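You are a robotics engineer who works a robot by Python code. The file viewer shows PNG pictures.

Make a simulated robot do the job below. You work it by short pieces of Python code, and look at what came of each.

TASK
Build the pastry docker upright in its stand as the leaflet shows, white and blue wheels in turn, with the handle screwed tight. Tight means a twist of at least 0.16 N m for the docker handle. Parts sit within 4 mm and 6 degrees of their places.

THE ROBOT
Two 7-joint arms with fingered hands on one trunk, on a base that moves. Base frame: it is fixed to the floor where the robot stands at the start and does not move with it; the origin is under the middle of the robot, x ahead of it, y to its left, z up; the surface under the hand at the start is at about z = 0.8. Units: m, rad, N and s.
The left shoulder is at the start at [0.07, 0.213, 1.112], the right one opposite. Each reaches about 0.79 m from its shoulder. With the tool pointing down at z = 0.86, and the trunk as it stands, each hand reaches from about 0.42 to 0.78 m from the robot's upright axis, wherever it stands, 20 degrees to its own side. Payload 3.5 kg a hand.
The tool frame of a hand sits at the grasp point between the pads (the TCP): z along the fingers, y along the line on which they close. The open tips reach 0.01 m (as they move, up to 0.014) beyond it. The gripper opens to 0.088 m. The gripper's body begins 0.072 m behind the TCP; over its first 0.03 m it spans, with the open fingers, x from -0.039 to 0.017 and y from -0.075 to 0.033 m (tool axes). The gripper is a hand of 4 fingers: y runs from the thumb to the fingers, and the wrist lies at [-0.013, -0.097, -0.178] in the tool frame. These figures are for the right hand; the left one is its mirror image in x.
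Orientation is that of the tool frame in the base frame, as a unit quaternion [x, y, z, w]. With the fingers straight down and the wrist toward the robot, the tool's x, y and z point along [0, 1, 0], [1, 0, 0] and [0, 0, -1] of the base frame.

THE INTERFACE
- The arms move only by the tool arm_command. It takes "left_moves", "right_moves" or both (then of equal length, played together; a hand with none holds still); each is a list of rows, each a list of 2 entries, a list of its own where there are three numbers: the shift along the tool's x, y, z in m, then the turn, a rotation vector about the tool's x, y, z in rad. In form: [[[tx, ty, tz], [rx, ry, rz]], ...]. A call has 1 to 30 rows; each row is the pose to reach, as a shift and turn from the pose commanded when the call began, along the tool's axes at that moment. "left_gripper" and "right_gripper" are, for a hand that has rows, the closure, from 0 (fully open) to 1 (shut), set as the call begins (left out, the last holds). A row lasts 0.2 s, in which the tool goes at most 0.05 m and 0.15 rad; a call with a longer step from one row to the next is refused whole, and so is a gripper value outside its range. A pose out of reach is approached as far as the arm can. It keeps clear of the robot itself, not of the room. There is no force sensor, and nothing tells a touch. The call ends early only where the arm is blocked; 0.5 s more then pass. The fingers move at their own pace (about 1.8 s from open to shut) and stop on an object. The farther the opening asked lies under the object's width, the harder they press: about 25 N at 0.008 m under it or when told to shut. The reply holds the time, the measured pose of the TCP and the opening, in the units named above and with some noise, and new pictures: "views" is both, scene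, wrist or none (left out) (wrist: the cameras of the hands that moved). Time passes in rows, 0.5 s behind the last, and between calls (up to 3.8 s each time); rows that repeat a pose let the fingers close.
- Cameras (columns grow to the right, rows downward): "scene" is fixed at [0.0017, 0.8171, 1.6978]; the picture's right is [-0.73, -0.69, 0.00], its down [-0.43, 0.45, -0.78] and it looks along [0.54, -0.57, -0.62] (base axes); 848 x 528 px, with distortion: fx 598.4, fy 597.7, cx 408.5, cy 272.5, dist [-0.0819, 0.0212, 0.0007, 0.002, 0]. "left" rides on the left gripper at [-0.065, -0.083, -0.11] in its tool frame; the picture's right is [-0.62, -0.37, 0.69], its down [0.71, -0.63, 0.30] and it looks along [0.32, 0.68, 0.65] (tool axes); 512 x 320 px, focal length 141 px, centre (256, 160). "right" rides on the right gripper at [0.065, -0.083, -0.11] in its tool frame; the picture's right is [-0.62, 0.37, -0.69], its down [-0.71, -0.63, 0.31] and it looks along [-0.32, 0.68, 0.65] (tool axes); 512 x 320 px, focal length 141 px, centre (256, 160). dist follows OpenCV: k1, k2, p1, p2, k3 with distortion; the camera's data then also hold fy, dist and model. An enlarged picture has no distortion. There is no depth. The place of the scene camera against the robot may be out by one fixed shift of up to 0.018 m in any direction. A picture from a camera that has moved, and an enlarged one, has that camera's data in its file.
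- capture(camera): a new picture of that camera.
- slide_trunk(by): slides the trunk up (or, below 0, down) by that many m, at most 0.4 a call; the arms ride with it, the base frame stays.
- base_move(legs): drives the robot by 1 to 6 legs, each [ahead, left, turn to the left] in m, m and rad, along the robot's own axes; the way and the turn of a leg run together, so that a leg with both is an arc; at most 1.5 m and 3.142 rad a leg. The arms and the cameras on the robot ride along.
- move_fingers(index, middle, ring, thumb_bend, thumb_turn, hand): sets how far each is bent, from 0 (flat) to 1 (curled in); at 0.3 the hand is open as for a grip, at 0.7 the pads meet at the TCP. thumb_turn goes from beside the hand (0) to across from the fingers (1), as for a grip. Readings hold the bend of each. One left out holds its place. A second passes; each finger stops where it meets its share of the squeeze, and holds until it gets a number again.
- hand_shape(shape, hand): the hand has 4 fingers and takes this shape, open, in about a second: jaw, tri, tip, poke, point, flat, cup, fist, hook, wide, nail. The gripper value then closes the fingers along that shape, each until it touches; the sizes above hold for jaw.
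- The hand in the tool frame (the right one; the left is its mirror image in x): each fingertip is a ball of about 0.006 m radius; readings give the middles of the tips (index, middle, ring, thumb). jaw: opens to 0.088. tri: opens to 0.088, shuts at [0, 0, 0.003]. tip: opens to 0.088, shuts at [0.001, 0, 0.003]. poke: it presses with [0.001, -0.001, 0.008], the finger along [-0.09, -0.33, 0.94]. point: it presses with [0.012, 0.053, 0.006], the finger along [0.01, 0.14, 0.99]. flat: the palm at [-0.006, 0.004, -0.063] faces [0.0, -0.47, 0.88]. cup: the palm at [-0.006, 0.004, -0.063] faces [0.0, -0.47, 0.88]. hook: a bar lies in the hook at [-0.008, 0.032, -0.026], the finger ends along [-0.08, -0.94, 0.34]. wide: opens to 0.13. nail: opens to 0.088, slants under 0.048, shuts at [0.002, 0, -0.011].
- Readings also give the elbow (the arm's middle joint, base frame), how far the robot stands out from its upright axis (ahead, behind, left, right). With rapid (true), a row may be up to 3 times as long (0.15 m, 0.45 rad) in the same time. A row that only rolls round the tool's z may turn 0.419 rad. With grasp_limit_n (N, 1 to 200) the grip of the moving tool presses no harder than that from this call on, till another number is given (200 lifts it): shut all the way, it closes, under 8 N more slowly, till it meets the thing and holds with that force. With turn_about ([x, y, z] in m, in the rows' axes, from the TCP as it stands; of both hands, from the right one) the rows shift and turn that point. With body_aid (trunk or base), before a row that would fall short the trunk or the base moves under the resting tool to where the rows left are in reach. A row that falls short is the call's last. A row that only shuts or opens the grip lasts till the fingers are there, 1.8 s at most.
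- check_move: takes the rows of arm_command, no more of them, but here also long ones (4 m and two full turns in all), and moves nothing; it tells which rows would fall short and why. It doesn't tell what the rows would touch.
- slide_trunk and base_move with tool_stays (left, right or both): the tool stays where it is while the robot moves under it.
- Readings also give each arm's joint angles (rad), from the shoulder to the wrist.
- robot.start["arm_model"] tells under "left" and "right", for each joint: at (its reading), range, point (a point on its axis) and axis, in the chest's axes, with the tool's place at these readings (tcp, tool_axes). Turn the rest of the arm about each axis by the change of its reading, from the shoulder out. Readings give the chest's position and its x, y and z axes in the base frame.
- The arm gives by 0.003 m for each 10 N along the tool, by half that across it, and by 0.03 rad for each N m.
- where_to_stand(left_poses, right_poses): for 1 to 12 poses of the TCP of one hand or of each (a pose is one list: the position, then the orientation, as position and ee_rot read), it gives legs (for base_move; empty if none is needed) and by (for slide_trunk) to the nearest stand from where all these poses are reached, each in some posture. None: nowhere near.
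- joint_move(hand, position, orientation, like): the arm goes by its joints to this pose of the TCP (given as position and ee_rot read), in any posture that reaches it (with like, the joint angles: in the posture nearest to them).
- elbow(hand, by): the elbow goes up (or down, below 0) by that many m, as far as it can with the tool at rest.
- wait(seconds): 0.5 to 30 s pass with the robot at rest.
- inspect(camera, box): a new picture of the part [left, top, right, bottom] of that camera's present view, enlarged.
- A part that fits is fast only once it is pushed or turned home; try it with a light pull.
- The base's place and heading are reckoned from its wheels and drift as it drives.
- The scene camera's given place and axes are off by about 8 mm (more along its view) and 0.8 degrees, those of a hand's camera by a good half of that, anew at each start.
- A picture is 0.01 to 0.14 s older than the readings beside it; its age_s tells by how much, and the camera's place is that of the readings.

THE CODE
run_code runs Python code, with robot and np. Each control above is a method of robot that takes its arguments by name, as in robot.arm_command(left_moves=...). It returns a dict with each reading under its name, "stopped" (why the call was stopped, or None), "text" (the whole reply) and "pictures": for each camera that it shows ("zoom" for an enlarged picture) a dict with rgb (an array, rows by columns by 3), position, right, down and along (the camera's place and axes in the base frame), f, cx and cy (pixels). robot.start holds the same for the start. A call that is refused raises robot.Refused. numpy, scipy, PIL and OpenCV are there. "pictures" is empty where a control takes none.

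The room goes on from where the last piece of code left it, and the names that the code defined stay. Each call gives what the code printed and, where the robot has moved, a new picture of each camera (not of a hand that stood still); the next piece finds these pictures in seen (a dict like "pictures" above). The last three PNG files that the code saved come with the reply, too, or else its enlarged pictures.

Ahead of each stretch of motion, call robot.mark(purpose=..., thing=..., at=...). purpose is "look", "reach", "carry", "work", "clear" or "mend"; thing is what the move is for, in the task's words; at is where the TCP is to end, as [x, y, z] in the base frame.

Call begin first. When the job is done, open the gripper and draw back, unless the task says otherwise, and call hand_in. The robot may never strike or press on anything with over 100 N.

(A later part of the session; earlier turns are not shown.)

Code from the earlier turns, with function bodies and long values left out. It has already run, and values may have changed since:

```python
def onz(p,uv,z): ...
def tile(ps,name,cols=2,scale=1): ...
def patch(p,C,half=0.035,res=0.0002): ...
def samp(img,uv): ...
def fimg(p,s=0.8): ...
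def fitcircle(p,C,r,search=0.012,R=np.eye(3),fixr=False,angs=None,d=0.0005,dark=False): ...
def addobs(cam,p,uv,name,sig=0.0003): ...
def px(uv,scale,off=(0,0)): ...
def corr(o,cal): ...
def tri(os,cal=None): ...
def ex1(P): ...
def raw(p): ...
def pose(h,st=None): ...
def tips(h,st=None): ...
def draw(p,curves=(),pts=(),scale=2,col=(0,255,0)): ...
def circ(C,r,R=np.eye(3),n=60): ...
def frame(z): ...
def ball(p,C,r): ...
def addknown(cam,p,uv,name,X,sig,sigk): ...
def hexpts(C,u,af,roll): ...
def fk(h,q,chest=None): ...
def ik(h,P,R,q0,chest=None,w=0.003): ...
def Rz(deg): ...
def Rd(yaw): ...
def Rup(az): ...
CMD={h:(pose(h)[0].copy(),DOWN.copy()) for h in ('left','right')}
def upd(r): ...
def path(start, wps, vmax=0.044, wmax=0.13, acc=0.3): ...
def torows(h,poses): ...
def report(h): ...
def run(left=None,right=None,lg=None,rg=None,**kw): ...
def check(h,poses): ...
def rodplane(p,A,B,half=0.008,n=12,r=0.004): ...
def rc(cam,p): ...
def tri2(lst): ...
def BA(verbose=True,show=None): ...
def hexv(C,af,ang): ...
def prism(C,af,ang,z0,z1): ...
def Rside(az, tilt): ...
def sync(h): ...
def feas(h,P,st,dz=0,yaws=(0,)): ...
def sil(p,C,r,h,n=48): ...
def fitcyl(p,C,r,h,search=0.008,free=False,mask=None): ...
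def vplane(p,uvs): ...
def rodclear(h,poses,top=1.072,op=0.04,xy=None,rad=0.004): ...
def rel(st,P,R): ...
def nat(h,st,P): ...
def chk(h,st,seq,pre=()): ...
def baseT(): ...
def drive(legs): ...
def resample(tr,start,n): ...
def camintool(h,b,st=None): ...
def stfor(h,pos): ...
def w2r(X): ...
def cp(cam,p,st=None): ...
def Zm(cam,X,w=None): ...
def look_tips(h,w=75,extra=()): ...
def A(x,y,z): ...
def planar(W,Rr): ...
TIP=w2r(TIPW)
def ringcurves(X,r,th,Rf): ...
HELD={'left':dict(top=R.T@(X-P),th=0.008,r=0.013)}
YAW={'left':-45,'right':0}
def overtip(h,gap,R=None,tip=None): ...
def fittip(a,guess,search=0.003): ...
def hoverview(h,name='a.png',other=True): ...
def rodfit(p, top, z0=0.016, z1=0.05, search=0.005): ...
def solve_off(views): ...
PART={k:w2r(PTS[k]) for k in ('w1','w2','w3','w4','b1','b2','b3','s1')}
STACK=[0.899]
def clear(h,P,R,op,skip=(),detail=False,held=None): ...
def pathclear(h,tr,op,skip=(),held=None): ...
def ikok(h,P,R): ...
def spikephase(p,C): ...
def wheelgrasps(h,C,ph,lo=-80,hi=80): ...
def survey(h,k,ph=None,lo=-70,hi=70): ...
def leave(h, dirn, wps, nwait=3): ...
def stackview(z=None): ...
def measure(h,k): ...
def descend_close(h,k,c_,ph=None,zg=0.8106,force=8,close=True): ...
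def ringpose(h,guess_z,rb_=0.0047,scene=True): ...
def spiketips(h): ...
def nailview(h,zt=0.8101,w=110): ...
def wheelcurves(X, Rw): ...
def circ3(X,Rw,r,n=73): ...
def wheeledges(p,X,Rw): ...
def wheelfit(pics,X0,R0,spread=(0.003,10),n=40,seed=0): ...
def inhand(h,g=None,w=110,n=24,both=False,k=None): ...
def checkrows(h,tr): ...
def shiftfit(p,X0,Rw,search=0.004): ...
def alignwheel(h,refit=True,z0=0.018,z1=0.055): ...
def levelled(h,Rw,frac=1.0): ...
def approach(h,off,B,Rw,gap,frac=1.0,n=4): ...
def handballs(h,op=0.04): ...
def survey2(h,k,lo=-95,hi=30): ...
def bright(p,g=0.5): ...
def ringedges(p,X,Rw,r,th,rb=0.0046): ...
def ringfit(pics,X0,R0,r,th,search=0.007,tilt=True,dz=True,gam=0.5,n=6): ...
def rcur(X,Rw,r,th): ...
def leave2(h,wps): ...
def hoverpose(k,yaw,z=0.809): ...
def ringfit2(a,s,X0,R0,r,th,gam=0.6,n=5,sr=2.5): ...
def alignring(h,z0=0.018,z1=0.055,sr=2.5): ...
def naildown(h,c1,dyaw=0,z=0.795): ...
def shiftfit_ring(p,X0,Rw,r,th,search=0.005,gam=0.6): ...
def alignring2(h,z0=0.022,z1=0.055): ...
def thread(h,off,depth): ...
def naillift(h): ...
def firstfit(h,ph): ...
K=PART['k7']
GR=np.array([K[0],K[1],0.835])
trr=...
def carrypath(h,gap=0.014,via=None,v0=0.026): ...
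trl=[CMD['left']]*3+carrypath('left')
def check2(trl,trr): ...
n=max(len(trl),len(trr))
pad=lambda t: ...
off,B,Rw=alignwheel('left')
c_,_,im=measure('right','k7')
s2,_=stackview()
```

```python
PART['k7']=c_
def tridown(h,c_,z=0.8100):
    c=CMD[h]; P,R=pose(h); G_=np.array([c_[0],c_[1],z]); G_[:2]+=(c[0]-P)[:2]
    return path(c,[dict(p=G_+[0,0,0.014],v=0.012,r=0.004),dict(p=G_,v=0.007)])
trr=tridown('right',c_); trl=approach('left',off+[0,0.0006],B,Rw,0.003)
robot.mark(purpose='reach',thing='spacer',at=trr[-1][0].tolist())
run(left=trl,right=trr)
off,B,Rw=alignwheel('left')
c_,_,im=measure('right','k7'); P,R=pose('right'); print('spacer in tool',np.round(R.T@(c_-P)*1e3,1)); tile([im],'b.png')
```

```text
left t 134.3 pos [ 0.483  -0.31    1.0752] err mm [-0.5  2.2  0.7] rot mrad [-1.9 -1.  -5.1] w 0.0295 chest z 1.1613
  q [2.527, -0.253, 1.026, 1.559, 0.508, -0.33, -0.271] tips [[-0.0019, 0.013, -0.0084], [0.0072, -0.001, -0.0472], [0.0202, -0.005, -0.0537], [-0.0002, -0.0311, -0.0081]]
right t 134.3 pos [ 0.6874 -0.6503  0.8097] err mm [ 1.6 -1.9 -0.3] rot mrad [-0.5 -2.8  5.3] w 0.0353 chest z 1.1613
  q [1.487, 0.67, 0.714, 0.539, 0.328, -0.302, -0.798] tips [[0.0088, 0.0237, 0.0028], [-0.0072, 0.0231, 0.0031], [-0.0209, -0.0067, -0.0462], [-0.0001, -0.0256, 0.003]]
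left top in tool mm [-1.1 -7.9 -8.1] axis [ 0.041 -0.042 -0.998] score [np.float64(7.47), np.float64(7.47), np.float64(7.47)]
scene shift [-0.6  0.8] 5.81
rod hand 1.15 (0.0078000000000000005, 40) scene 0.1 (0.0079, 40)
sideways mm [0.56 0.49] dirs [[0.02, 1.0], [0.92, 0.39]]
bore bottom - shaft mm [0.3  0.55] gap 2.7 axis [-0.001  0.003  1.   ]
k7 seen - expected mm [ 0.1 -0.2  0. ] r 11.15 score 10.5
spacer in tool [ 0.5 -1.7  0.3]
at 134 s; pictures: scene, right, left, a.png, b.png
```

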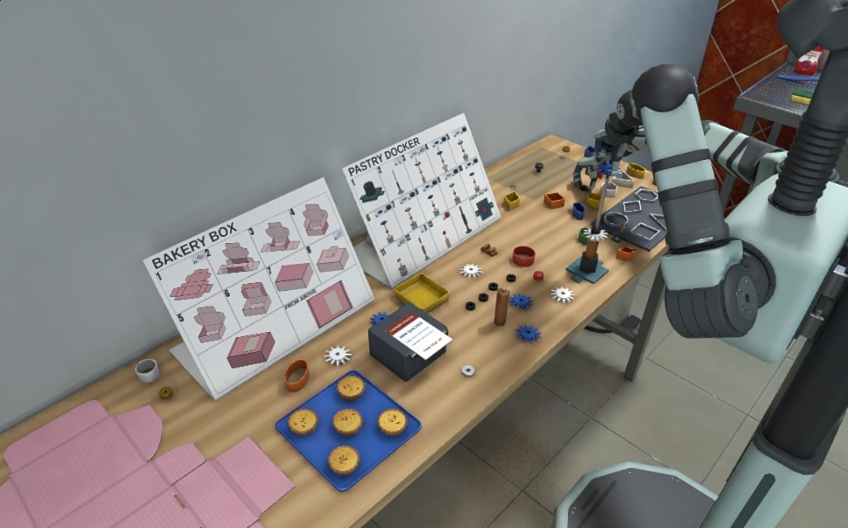

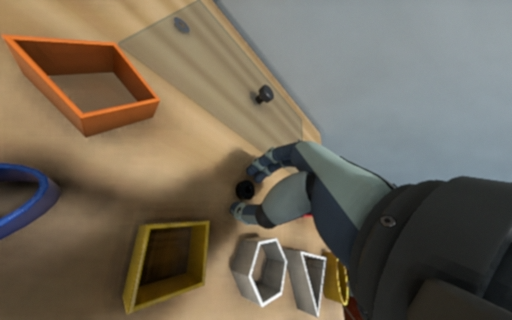

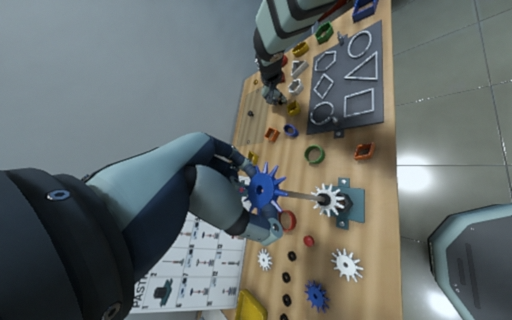

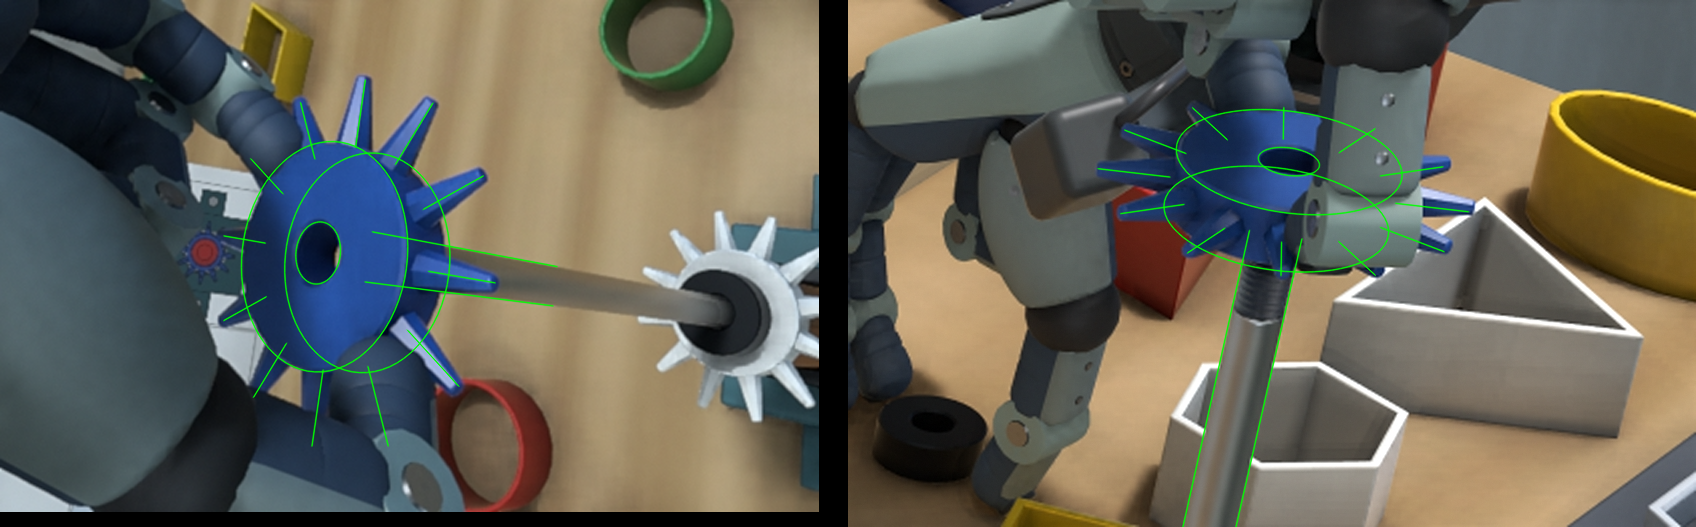

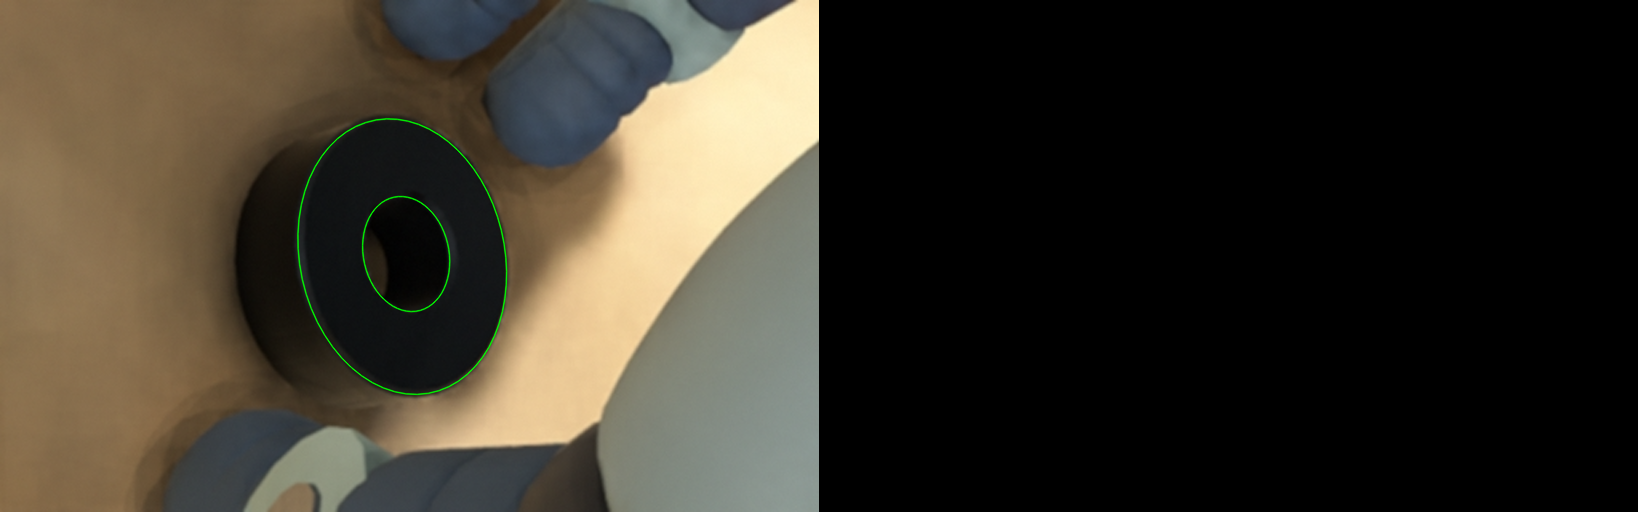

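```python
trl=thread('left',off,0.015)
robot.mark(purpose='carry',thing='blue wheel',at=trl[-1][0].tolist())
run(left=trl,right=[CMD['right']],rg=1.0)
P,R=pose('left'); a=Zm('left',TIP,90); s=Zm('scene',TIP-[0,0,0.005],55); b=Zm('right',pose('right')[0],60)
tile([draw(a,[],[],1.6),s,draw(bright(b,0.7),[],[],1.6)],'a.png')
```

```text
left t 136.8 pos [ 0.4836 -0.3123  1.0598] err mm [0.4 0.4 0.3] rot mrad [-1.9 -1.  -5.1] w 0.0295 chest z 1.1612
  q [2.503, -0.267, 1.016, 1.571, 0.501, -0.291, -0.264] tips [[-0.0019, 0.013, -0.0084], [0.0072, -0.001, -0.0472], [0.0202, -0.005, -0.0537], [-0.0002, -0.0311, -0.0081]]
right t 136.8 pos [ 0.6869 -0.6498  0.8097] err mm [ 1.1 -1.4 -0.3] rot mrad [1.6 1.1 3.7] w 0.0149 chest z 1.1612
  q [1.491, 0.672, 0.712, 0.545, 0.332, -0.302, -0.798] tips [[0.0071, 0.0099, 0.0034], [-0.0073, 0.0118, 0.0031], [-0.0208, -0.0041, -0.0541], [0.0005, -0.0174, 0.0023]]
at 137 s; pictures: scene, right, left, a.png
```

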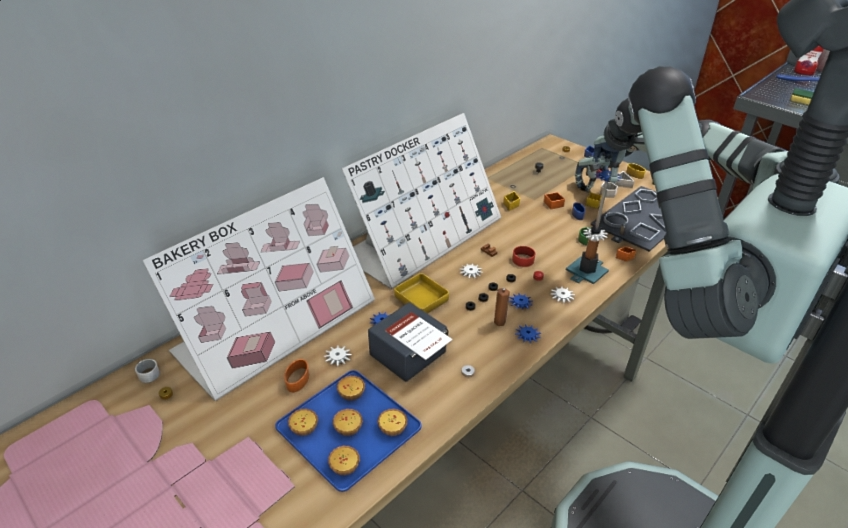

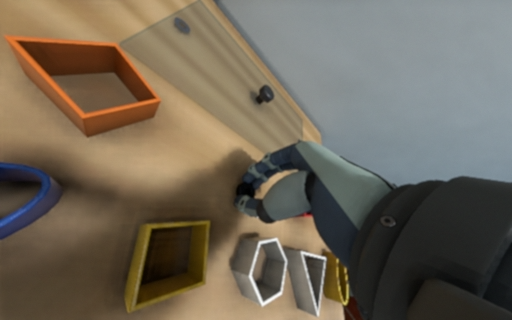

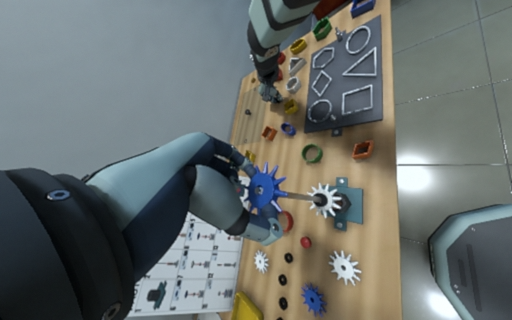

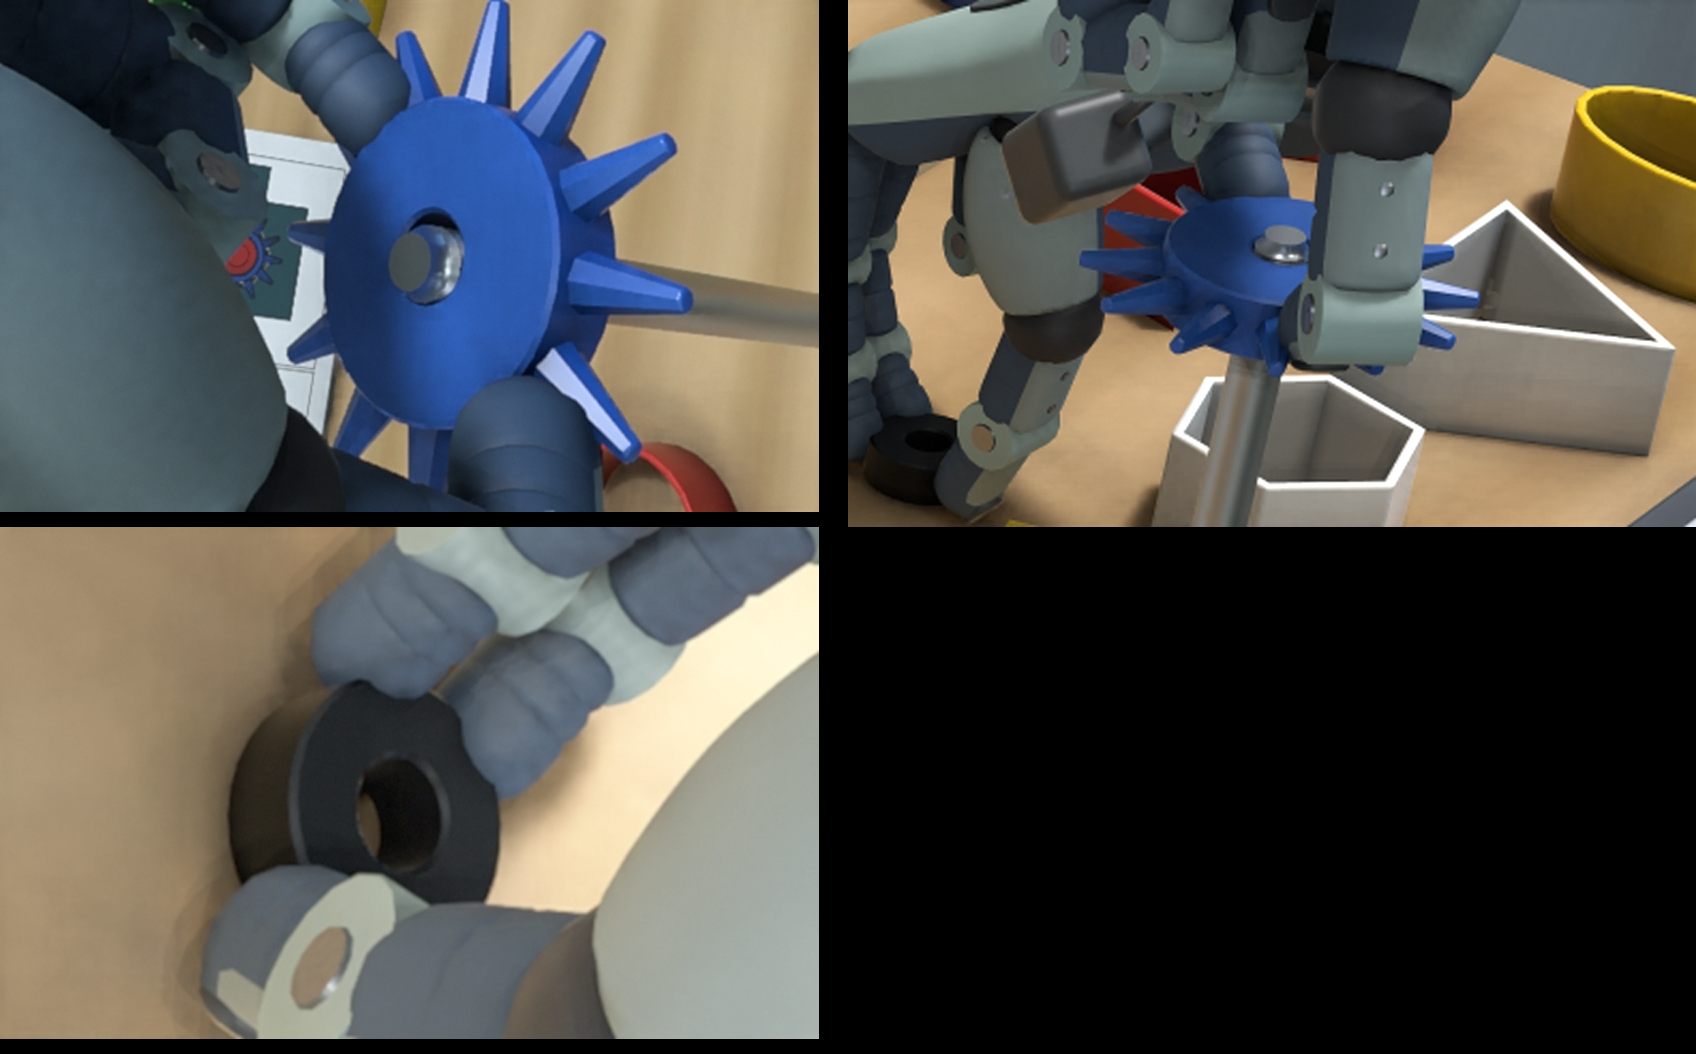

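```python
def nailopen(h,n=3):
    c=CMD[h]; y=HELD[h]['top'][1]; return [(c[0]+c[1]@[0,0.6*y*min(1,(i+1)/2),0],c[1]) for i in range(n)]
c=CMD['right']; trr=[(c[0]+[0,0,z],c[1]) for z in (0.003,0.010,0.020,0.032,0.042)]
robot.mark(purpose='clear',thing='blue wheel',at=CMD['left'][0].tolist())
run(left=nailopen('left'),right=trr,lg=0.36)
del HELD['left']; del PART['k7']; STACK[0]=0.935
s2,_=stackview()
P,R=pose('right'); Rf=R@np.diag([1,-1,-1.]); g=P+R@[-0.001,-0.002,0.002]; a=Zm('right',g,60)
X,Rw,sc_=ringfit([a],g,Rf,0.011,0.0085,0.004,dz=False,n=4); print(np.round(R.T@(X-P)*1e3,1),np.round(R.T@Rw[:,2],3),sc_)
HELD['right']=dict(top=R.T@(X-P),Rw=R.T@Rw,th=0.0085,r=0.011)
tile([draw(bright(a),rcur(X,Rw,0.011,0.0085),[],1.6),s2],'a.png')
survey2('left','w4',-60,70); survey2('left','w3',-70,40)
```

```text
left t 138.3 pos [ 0.4799 -0.3064  1.0602] err mm [0.1 3.  0.5] rot mrad [-2.  -0.9 -5.8] w 0.0566 chest z 1.1612
  q [2.513, -0.253, 1.021, 1.6, 0.501, -0.281, -0.257] tips [[-0.0001, 0.0337, -0.0052], [0.0066, -0.0035, -0.0388], [0.0211, -0.0061, -0.0466], [-0.0004, -0.0351, -0.0058]]
right t 138.3 pos [ 0.6858 -0.6502  0.8503] err mm [-0.  -1.8 -1.7] rot mrad [0.5 2.8 3.7] w 0.0154 chest z 1.1612
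  q [1.66, 0.737, 0.679, 0.716, 0.41, -0.258, -0.827] tips [[0.0082, 0.0094, 0.0029], [-0.0073, 0.0118, 0.0031], [-0.0206, -0.0041, -0.0551], [0.0003, -0.0157, 0.0022]]
[-1.6 -1.2  2. ] [-0.029 -0.027 -0.999] [6.9, 6.9, 6.88]
   w4 yaw -56.9 (np.float64(7.1), 'tarts') ik 49.8
   w4 yaw -26.9 (np.float64(-10.1), 'tarts') ik 2.5
   w4 yaw 3.1 (np.float64(-6.7), 'tarts') ik 0.2
   w4 yaw 33.1 (np.float64(13.0), 'disp') ik 0.1
   w4 yaw 63.1 (np.float64(3.9), 'disp') ik 0.5
   w3 yaw -44.4 (np.float64(27.9), 'k2') ik 0.1
   w3 yaw -14.4 (np.float64(8.1), 'k2') ik 0.1
   w3 yaw 15.6 (np.float64(18.1), 'k2') ik 0.1
at 138 s; pictures: scene, right, left, a.png
```

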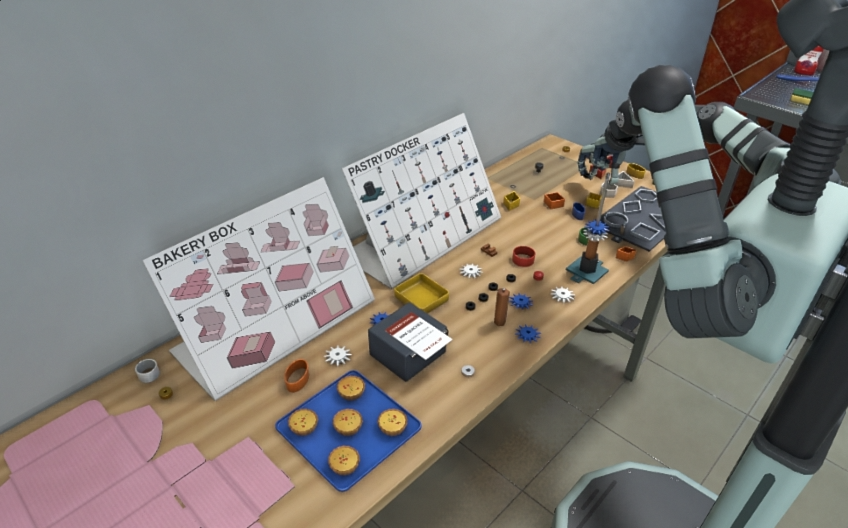

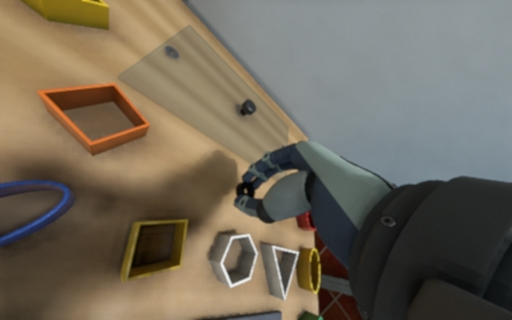

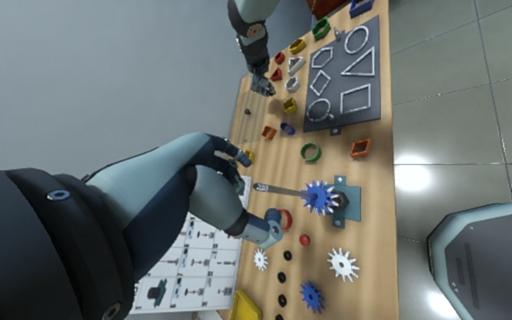

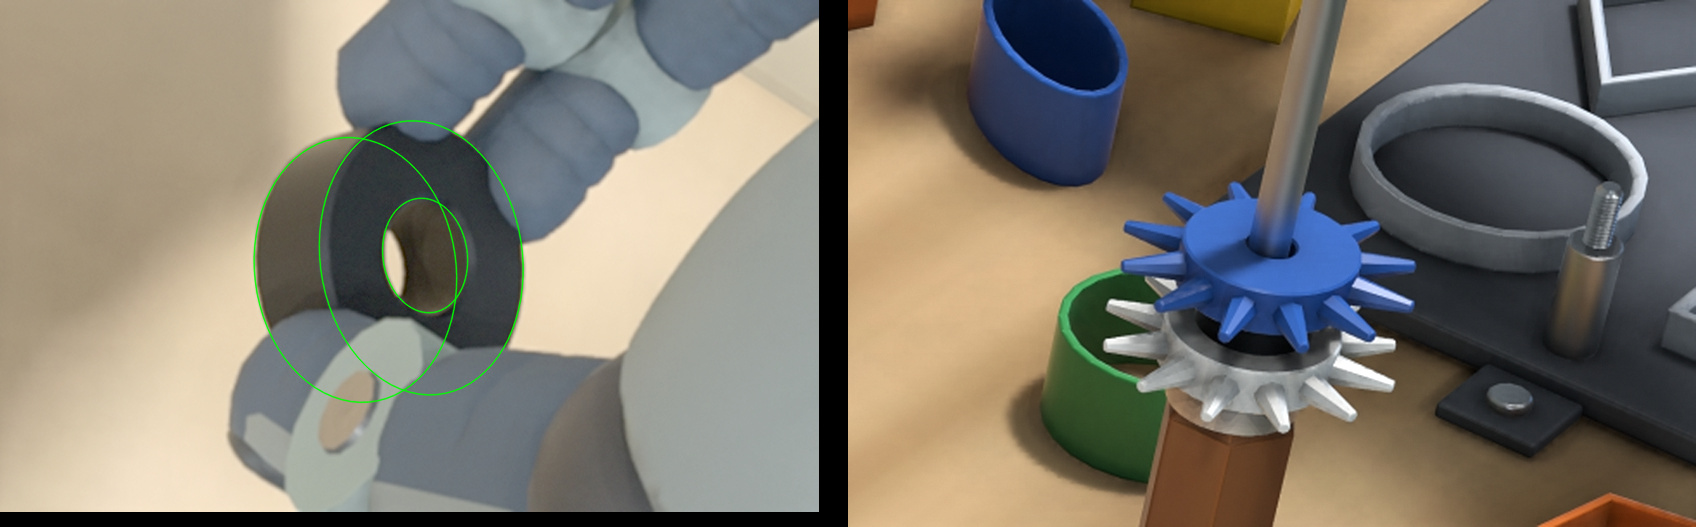

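```python
sync('left'); sync('right')
G_,R=hoverpose('w4',33.1)
trl=leave2('left',[dict(p=[0.60,0.02,1.09],R=Rd(-5),r=0.15),dict(p=G_+[-0.005,-0.01,0.10],R=R,r=0.06),dict(p=G_,v=0.022)])
trr=carrypath('right',0.014,via=[0.68,-0.64,0.96],v0=0.036)
print(len(trl),len(trr),pathclear('left',trl[3:],0.052,('w4',)),pathclear('right',trr,0.02,held=0.011))
print(check2(trl,trr))
n=max(len(trl),len(trr)); pad=lambda t:list(t)+[t[-1]]*(n-len(t)); print([round(float(np.linalg.norm(a[0]-b[0])),2) for a,b in zip(pad(trl),pad(trr))])
```

```text
23 19 ((np.float64(11.9), 'disp'), 16) ((np.float64(12.6), 'rod'), 18)
every row is in reach
left fingertips at the last pose, as now bent (base frame): [[0.733, 0.317, 0.815], [0.698, 0.303, 0.849], [0.688, 0.313, 0.856], [0.675, 0.28, 0.816]]
right fingertips at the last pose, as now bent (base frame): [[0.48, -0.292, 1.093], [0.491, -0.302, 1.093], [0.488, -0.323, 1.151], [0.465, -0.315, 1.094]]
[0.45, 0.45, 0.46, 0.46, 0.47, 0.47, 0.47, 0.48, 0.48, 0.49, 0.5, 0.52, 0.54, 0.55, 0.57, 0.6, 0.62, 0.65, 0.67, 0.68, 0.69, 0.7, 0.71]
at 138 s; pictures: scene
```

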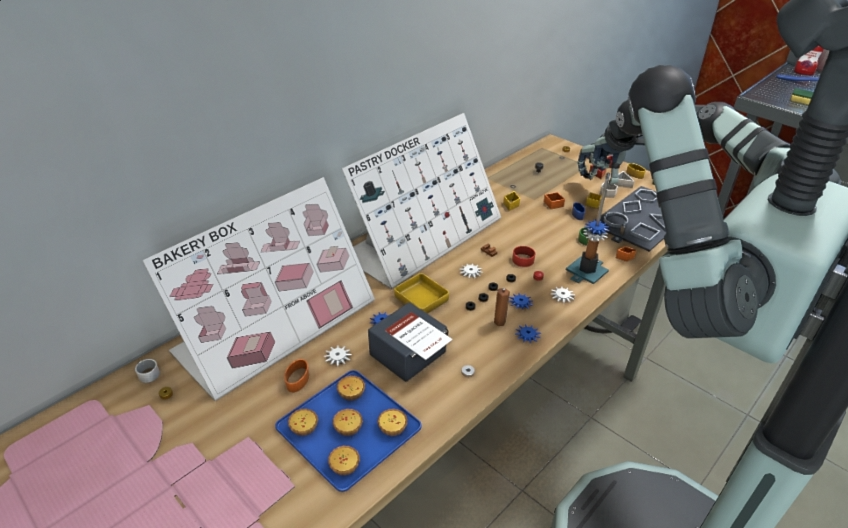

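```python
G_,R=hoverpose('w4',33.1,0.811)
trl=leave2('left',[dict(p=[0.60,0.02,1.10],R=Rd(-5),r=0.15),dict(p=G_+[-0.003,-0.005,0.15],R=R,r=0.06),dict(p=G_,v=0.026)])
print([clear('left',p,R_,0.052,('w4',)) for p,R_ in trl[12:]])
robot.mark(purpose='carry',thing='spacer',at=trr[-1][0].tolist())
run(left=trl,right=trr,lg=0.42)
c1,ph,ims=nailview('left'); tile(ims,'b.png')
off,B,Rw=alignring('right')
```

```text
[(np.float64(182.9), 'disp'), (np.float64(164.4), 'disp'), (np.float64(145.6), 'disp'), (np.float64(126.7), 'disp'), (np.float64(106.4), 'disp'), (np.float64(82.0), 'disp'), (np.float64(55.9), 'disp'), (np.float64(32.6), 'disp'), (np.float64(16.6), 'disp'), (np.float64(15.2), 'disp'), (np.float64(13.3), 'disp'), (np.float64(13.5), 'disp')]
left t 144.2 pos [0.7046 0.2986 0.8113] err mm [ 0.7 -2.2  0.3] rot mrad [ 1.9  3.5 -5.8] w 0.0535 chest z 1.1619
  q [1.703, 0.466, 0.346, 0.906, 0.419, -0.08, -0.162] tips [[-0.0001, 0.0266, -0.0082], [0.007, -0.0027, -0.0488], [0.0207, -0.0037, -0.0537], [0.0001, -0.0279, -0.0077]]
right t 144.2 pos [ 0.4776 -0.3046  1.0958] err mm [0.4 0.7 0.4] rot mrad [ 1.7  3.6 -1. ] w 0.0139 chest z 1.1619
  q [2.649, 0.969, 0.916, 2.185, 0.867, -0.304, -0.942] tips [[0.0067, 0.0107, 0.0047], [-0.0073, 0.0118, 0.0031], [-0.0203, -0.002, -0.0551], [0.0003, -0.0157, 0.0022]]
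wheel centre - middle of tips (tool mm) [2.6 1.2 9.2] score 14.0 gap - pinch line deg 0.4 tips z [0.8194 0.8191]
top in tool [-0.5 -2.   0.4] scene shift [1.4 0.6 0. ] [6.18, 6.18, 6.18]
rod hand 1.45 (0.0078000000000000005, 40) scene 0.15 (0.0079, 40)
sideways mm [-0.78  0.75] dirs [[0.0, 1.0], [0.92, 0.39]]
bore bottom - shaft mm [ 1.15 -0.78] gap 16.0 axis [-0.     0.046  0.999]
at 144 s; pictures: scene, right, left, b.png, a.png
```

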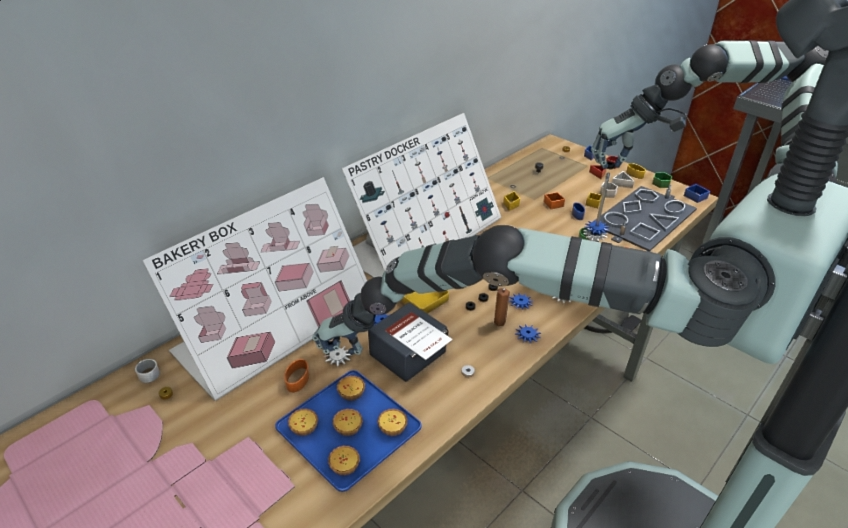

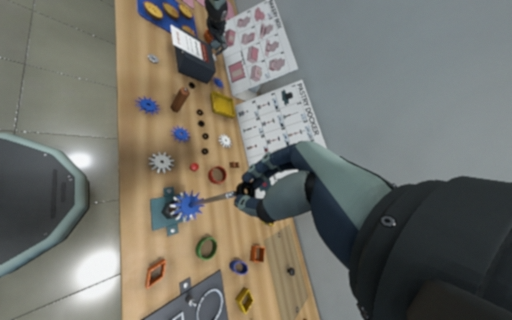

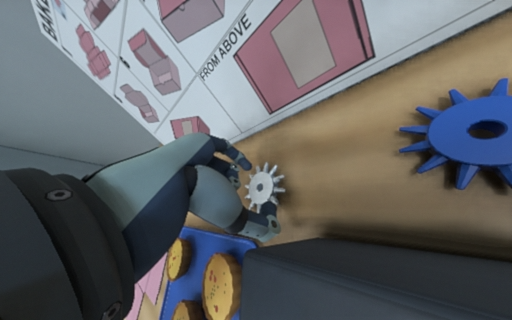

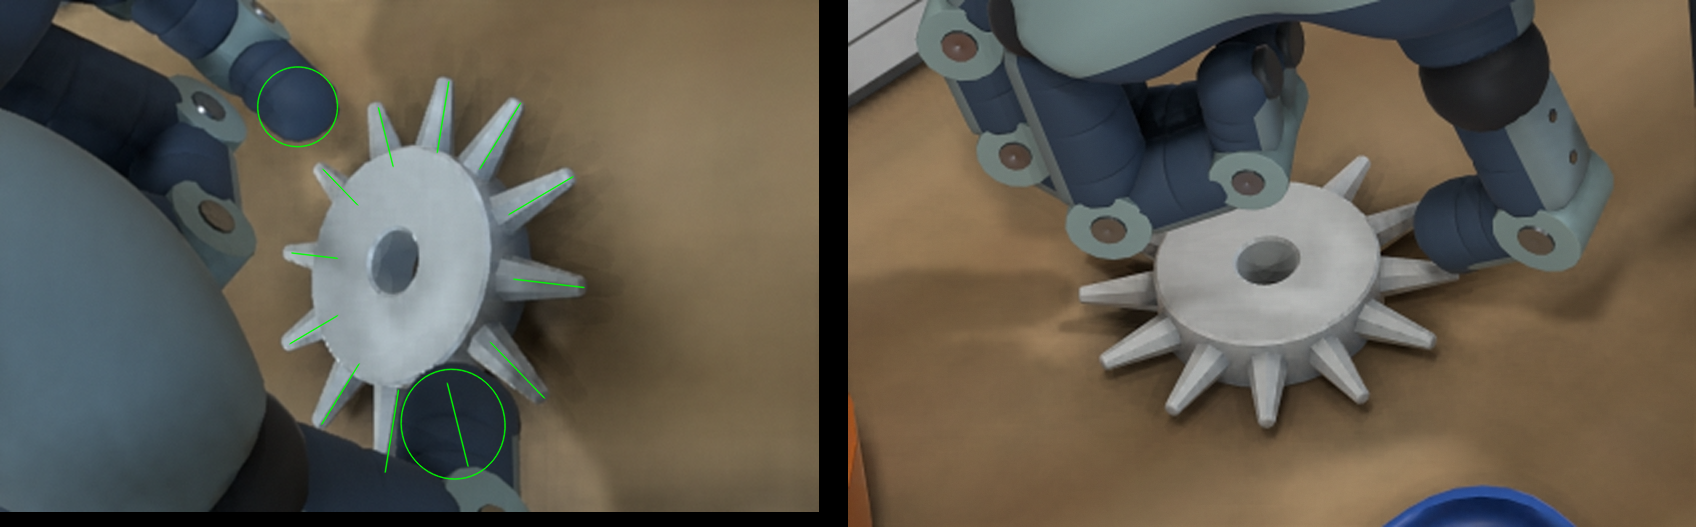

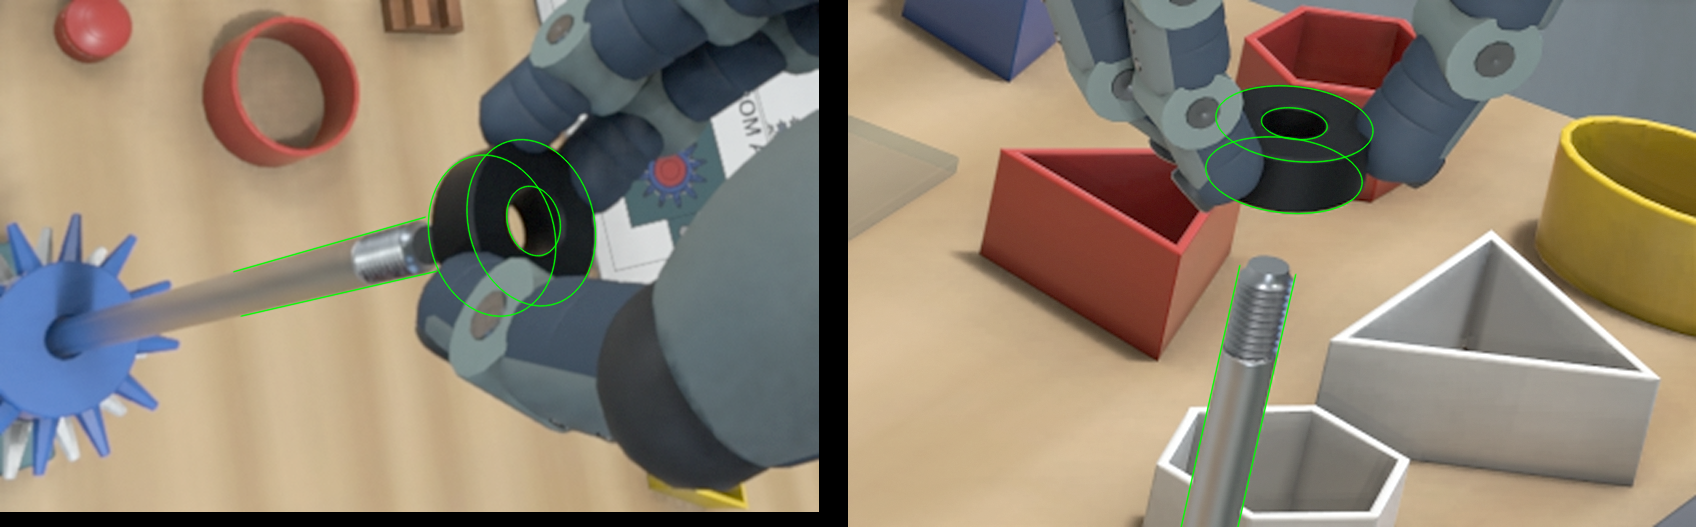

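```python
c=CMD['left']; T=tips('left'); M=(T[0]+T[3])/2; G_=c[0]+(c1-M); G_[2]=0.808
robot.mark(purpose='reach',thing='white wheel',at=[G_[0],G_[1],0.795])
run(left=[((c[0]+G_)/2,c[1]),(G_,c[1])],lg=0.42,grasp_limit_n=200)
c1,ph,ims=nailview('left'); tile(ims,'b.png')
```

```text
left t 145.1 pos [0.7053 0.3015 0.8094] err mm [ 1.8 -2.2  1.4] rot mrad [ 1.1  6.2 -5.8] w 0.0504 chest z 1.1619
  q [1.693, 0.468, 0.344, 0.895, 0.41, -0.086, -0.164] tips [[0.0005, 0.0307, -0.0095], [0.007, -0.0042, -0.0408], [0.0209, -0.0077, -0.0481], [-0.0001, -0.0315, -0.0102]]
wheel centre - middle of tips (tool mm) [-0.1 -0.   9.2] score 13.9 gap - pinch line deg 0.2 tips z [0.8188 0.8197]
at 145 s; pictures: scene, left, b.png
```

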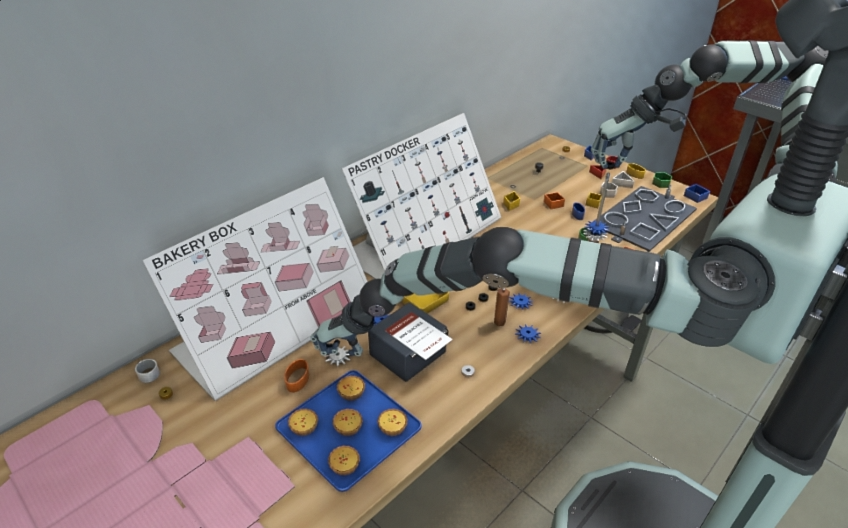

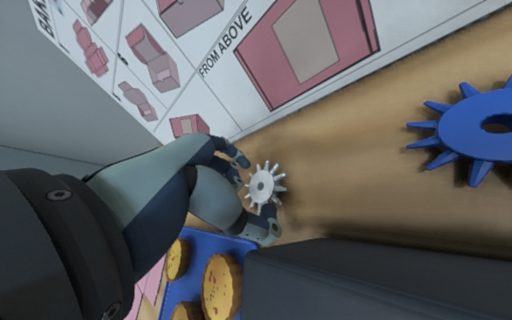

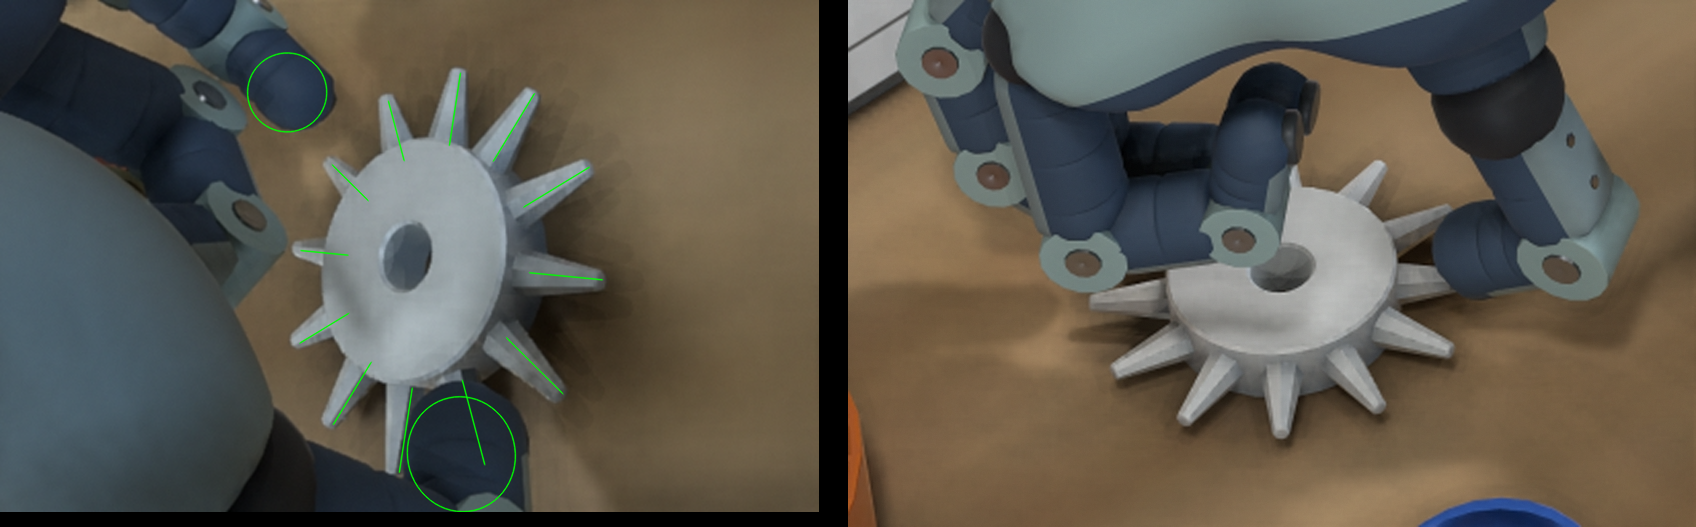

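```python
trr=approach('right',off+[-0.0009,0.0004],B,Rw,0.003); trl=naildown('left',c1)
run(left=trl,right=trr)
c1,ph,ims=nailview('left')
run(left=[CMD['left']]*5,lg=1.0,grasp_limit_n=5)
T=tips('left'); print('tips z',T[[0,3],2])
_,_,ims2=nailview('left'); tile(ims+ims2,'b.png')
off,B,Rw=alignring2('right')
```

```text
left t 146.4 pos [0.7036 0.3003 0.7979] err mm [ 0.1 -3.3  2.9] rot mrad [-0.8  2.7 -5.8] w 0.0502 chest z 1.1619
  q [1.656, 0.461, 0.347, 0.864, 0.394, -0.082, -0.157] tips [[0.0005, 0.0307, -0.0095], [0.0071, -0.0028, -0.0398], [0.0206, -0.0068, -0.0456], [-0.0002, -0.032, -0.0101]]
right t 146.4 pos [ 0.4777 -0.3048  1.0838] err mm [0.7 0.6 1.3] rot mrad [-1.   1.2  0.9] w 0.0149 chest z 1.1619
  q [2.623, 1.016, 0.899, 2.21, 0.831, -0.267, -0.956] tips [[0.0072, 0.0108, 0.003], [-0.0079, 0.0123, 0.0036], [-0.0203, -0.002, -0.0551], [0.0003, -0.0157, 0.0022]]
wheel centre - middle of tips (tool mm) [ 0.1  0.7 -2.4] score 12.6 gap - pinch line deg -0.1 tips z [0.8073 0.8081]
left t 147.9 pos [0.7035 0.3004 0.7982] err mm [ 0.  -3.2  3.2] rot mrad [-1.6  5.4 -5.8] w 0.0326 chest z 1.1619
  q [1.655, 0.461, 0.347, 0.86, 0.396, -0.087, -0.159] tips [[-0.0012, 0.0218, -0.0089], [0.0071, -0.0028, -0.0398], [0.0206, -0.0068, -0.0456], [-0.0013, -0.0265, -0.0118]]
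tips z [0.807  0.8101]
wheel centre - middle of tips (tool mm) [-0.3  0.2 -1.5] score 13.4 gap - pinch line deg -1.1 tips z [0.807  0.8101]
hand shift [0.2 0.7] 5.18 scene shift [-1.4  0.3] 5.49
rod hand 2.05 (0.0078000000000000005, 40) scene 0.15 (0.0079, 40)
sideways mm [-1.32  0.89] dirs [[-0.06, 1.0], [0.92, 0.39]]
bore bottom - shaft mm [ 1.49 -1.23] gap by readings 4.4 by scene 4.3 axis [-0.003  0.003  1.   ]
at 148 s; pictures: scene, right, left, b.png, a.png
```

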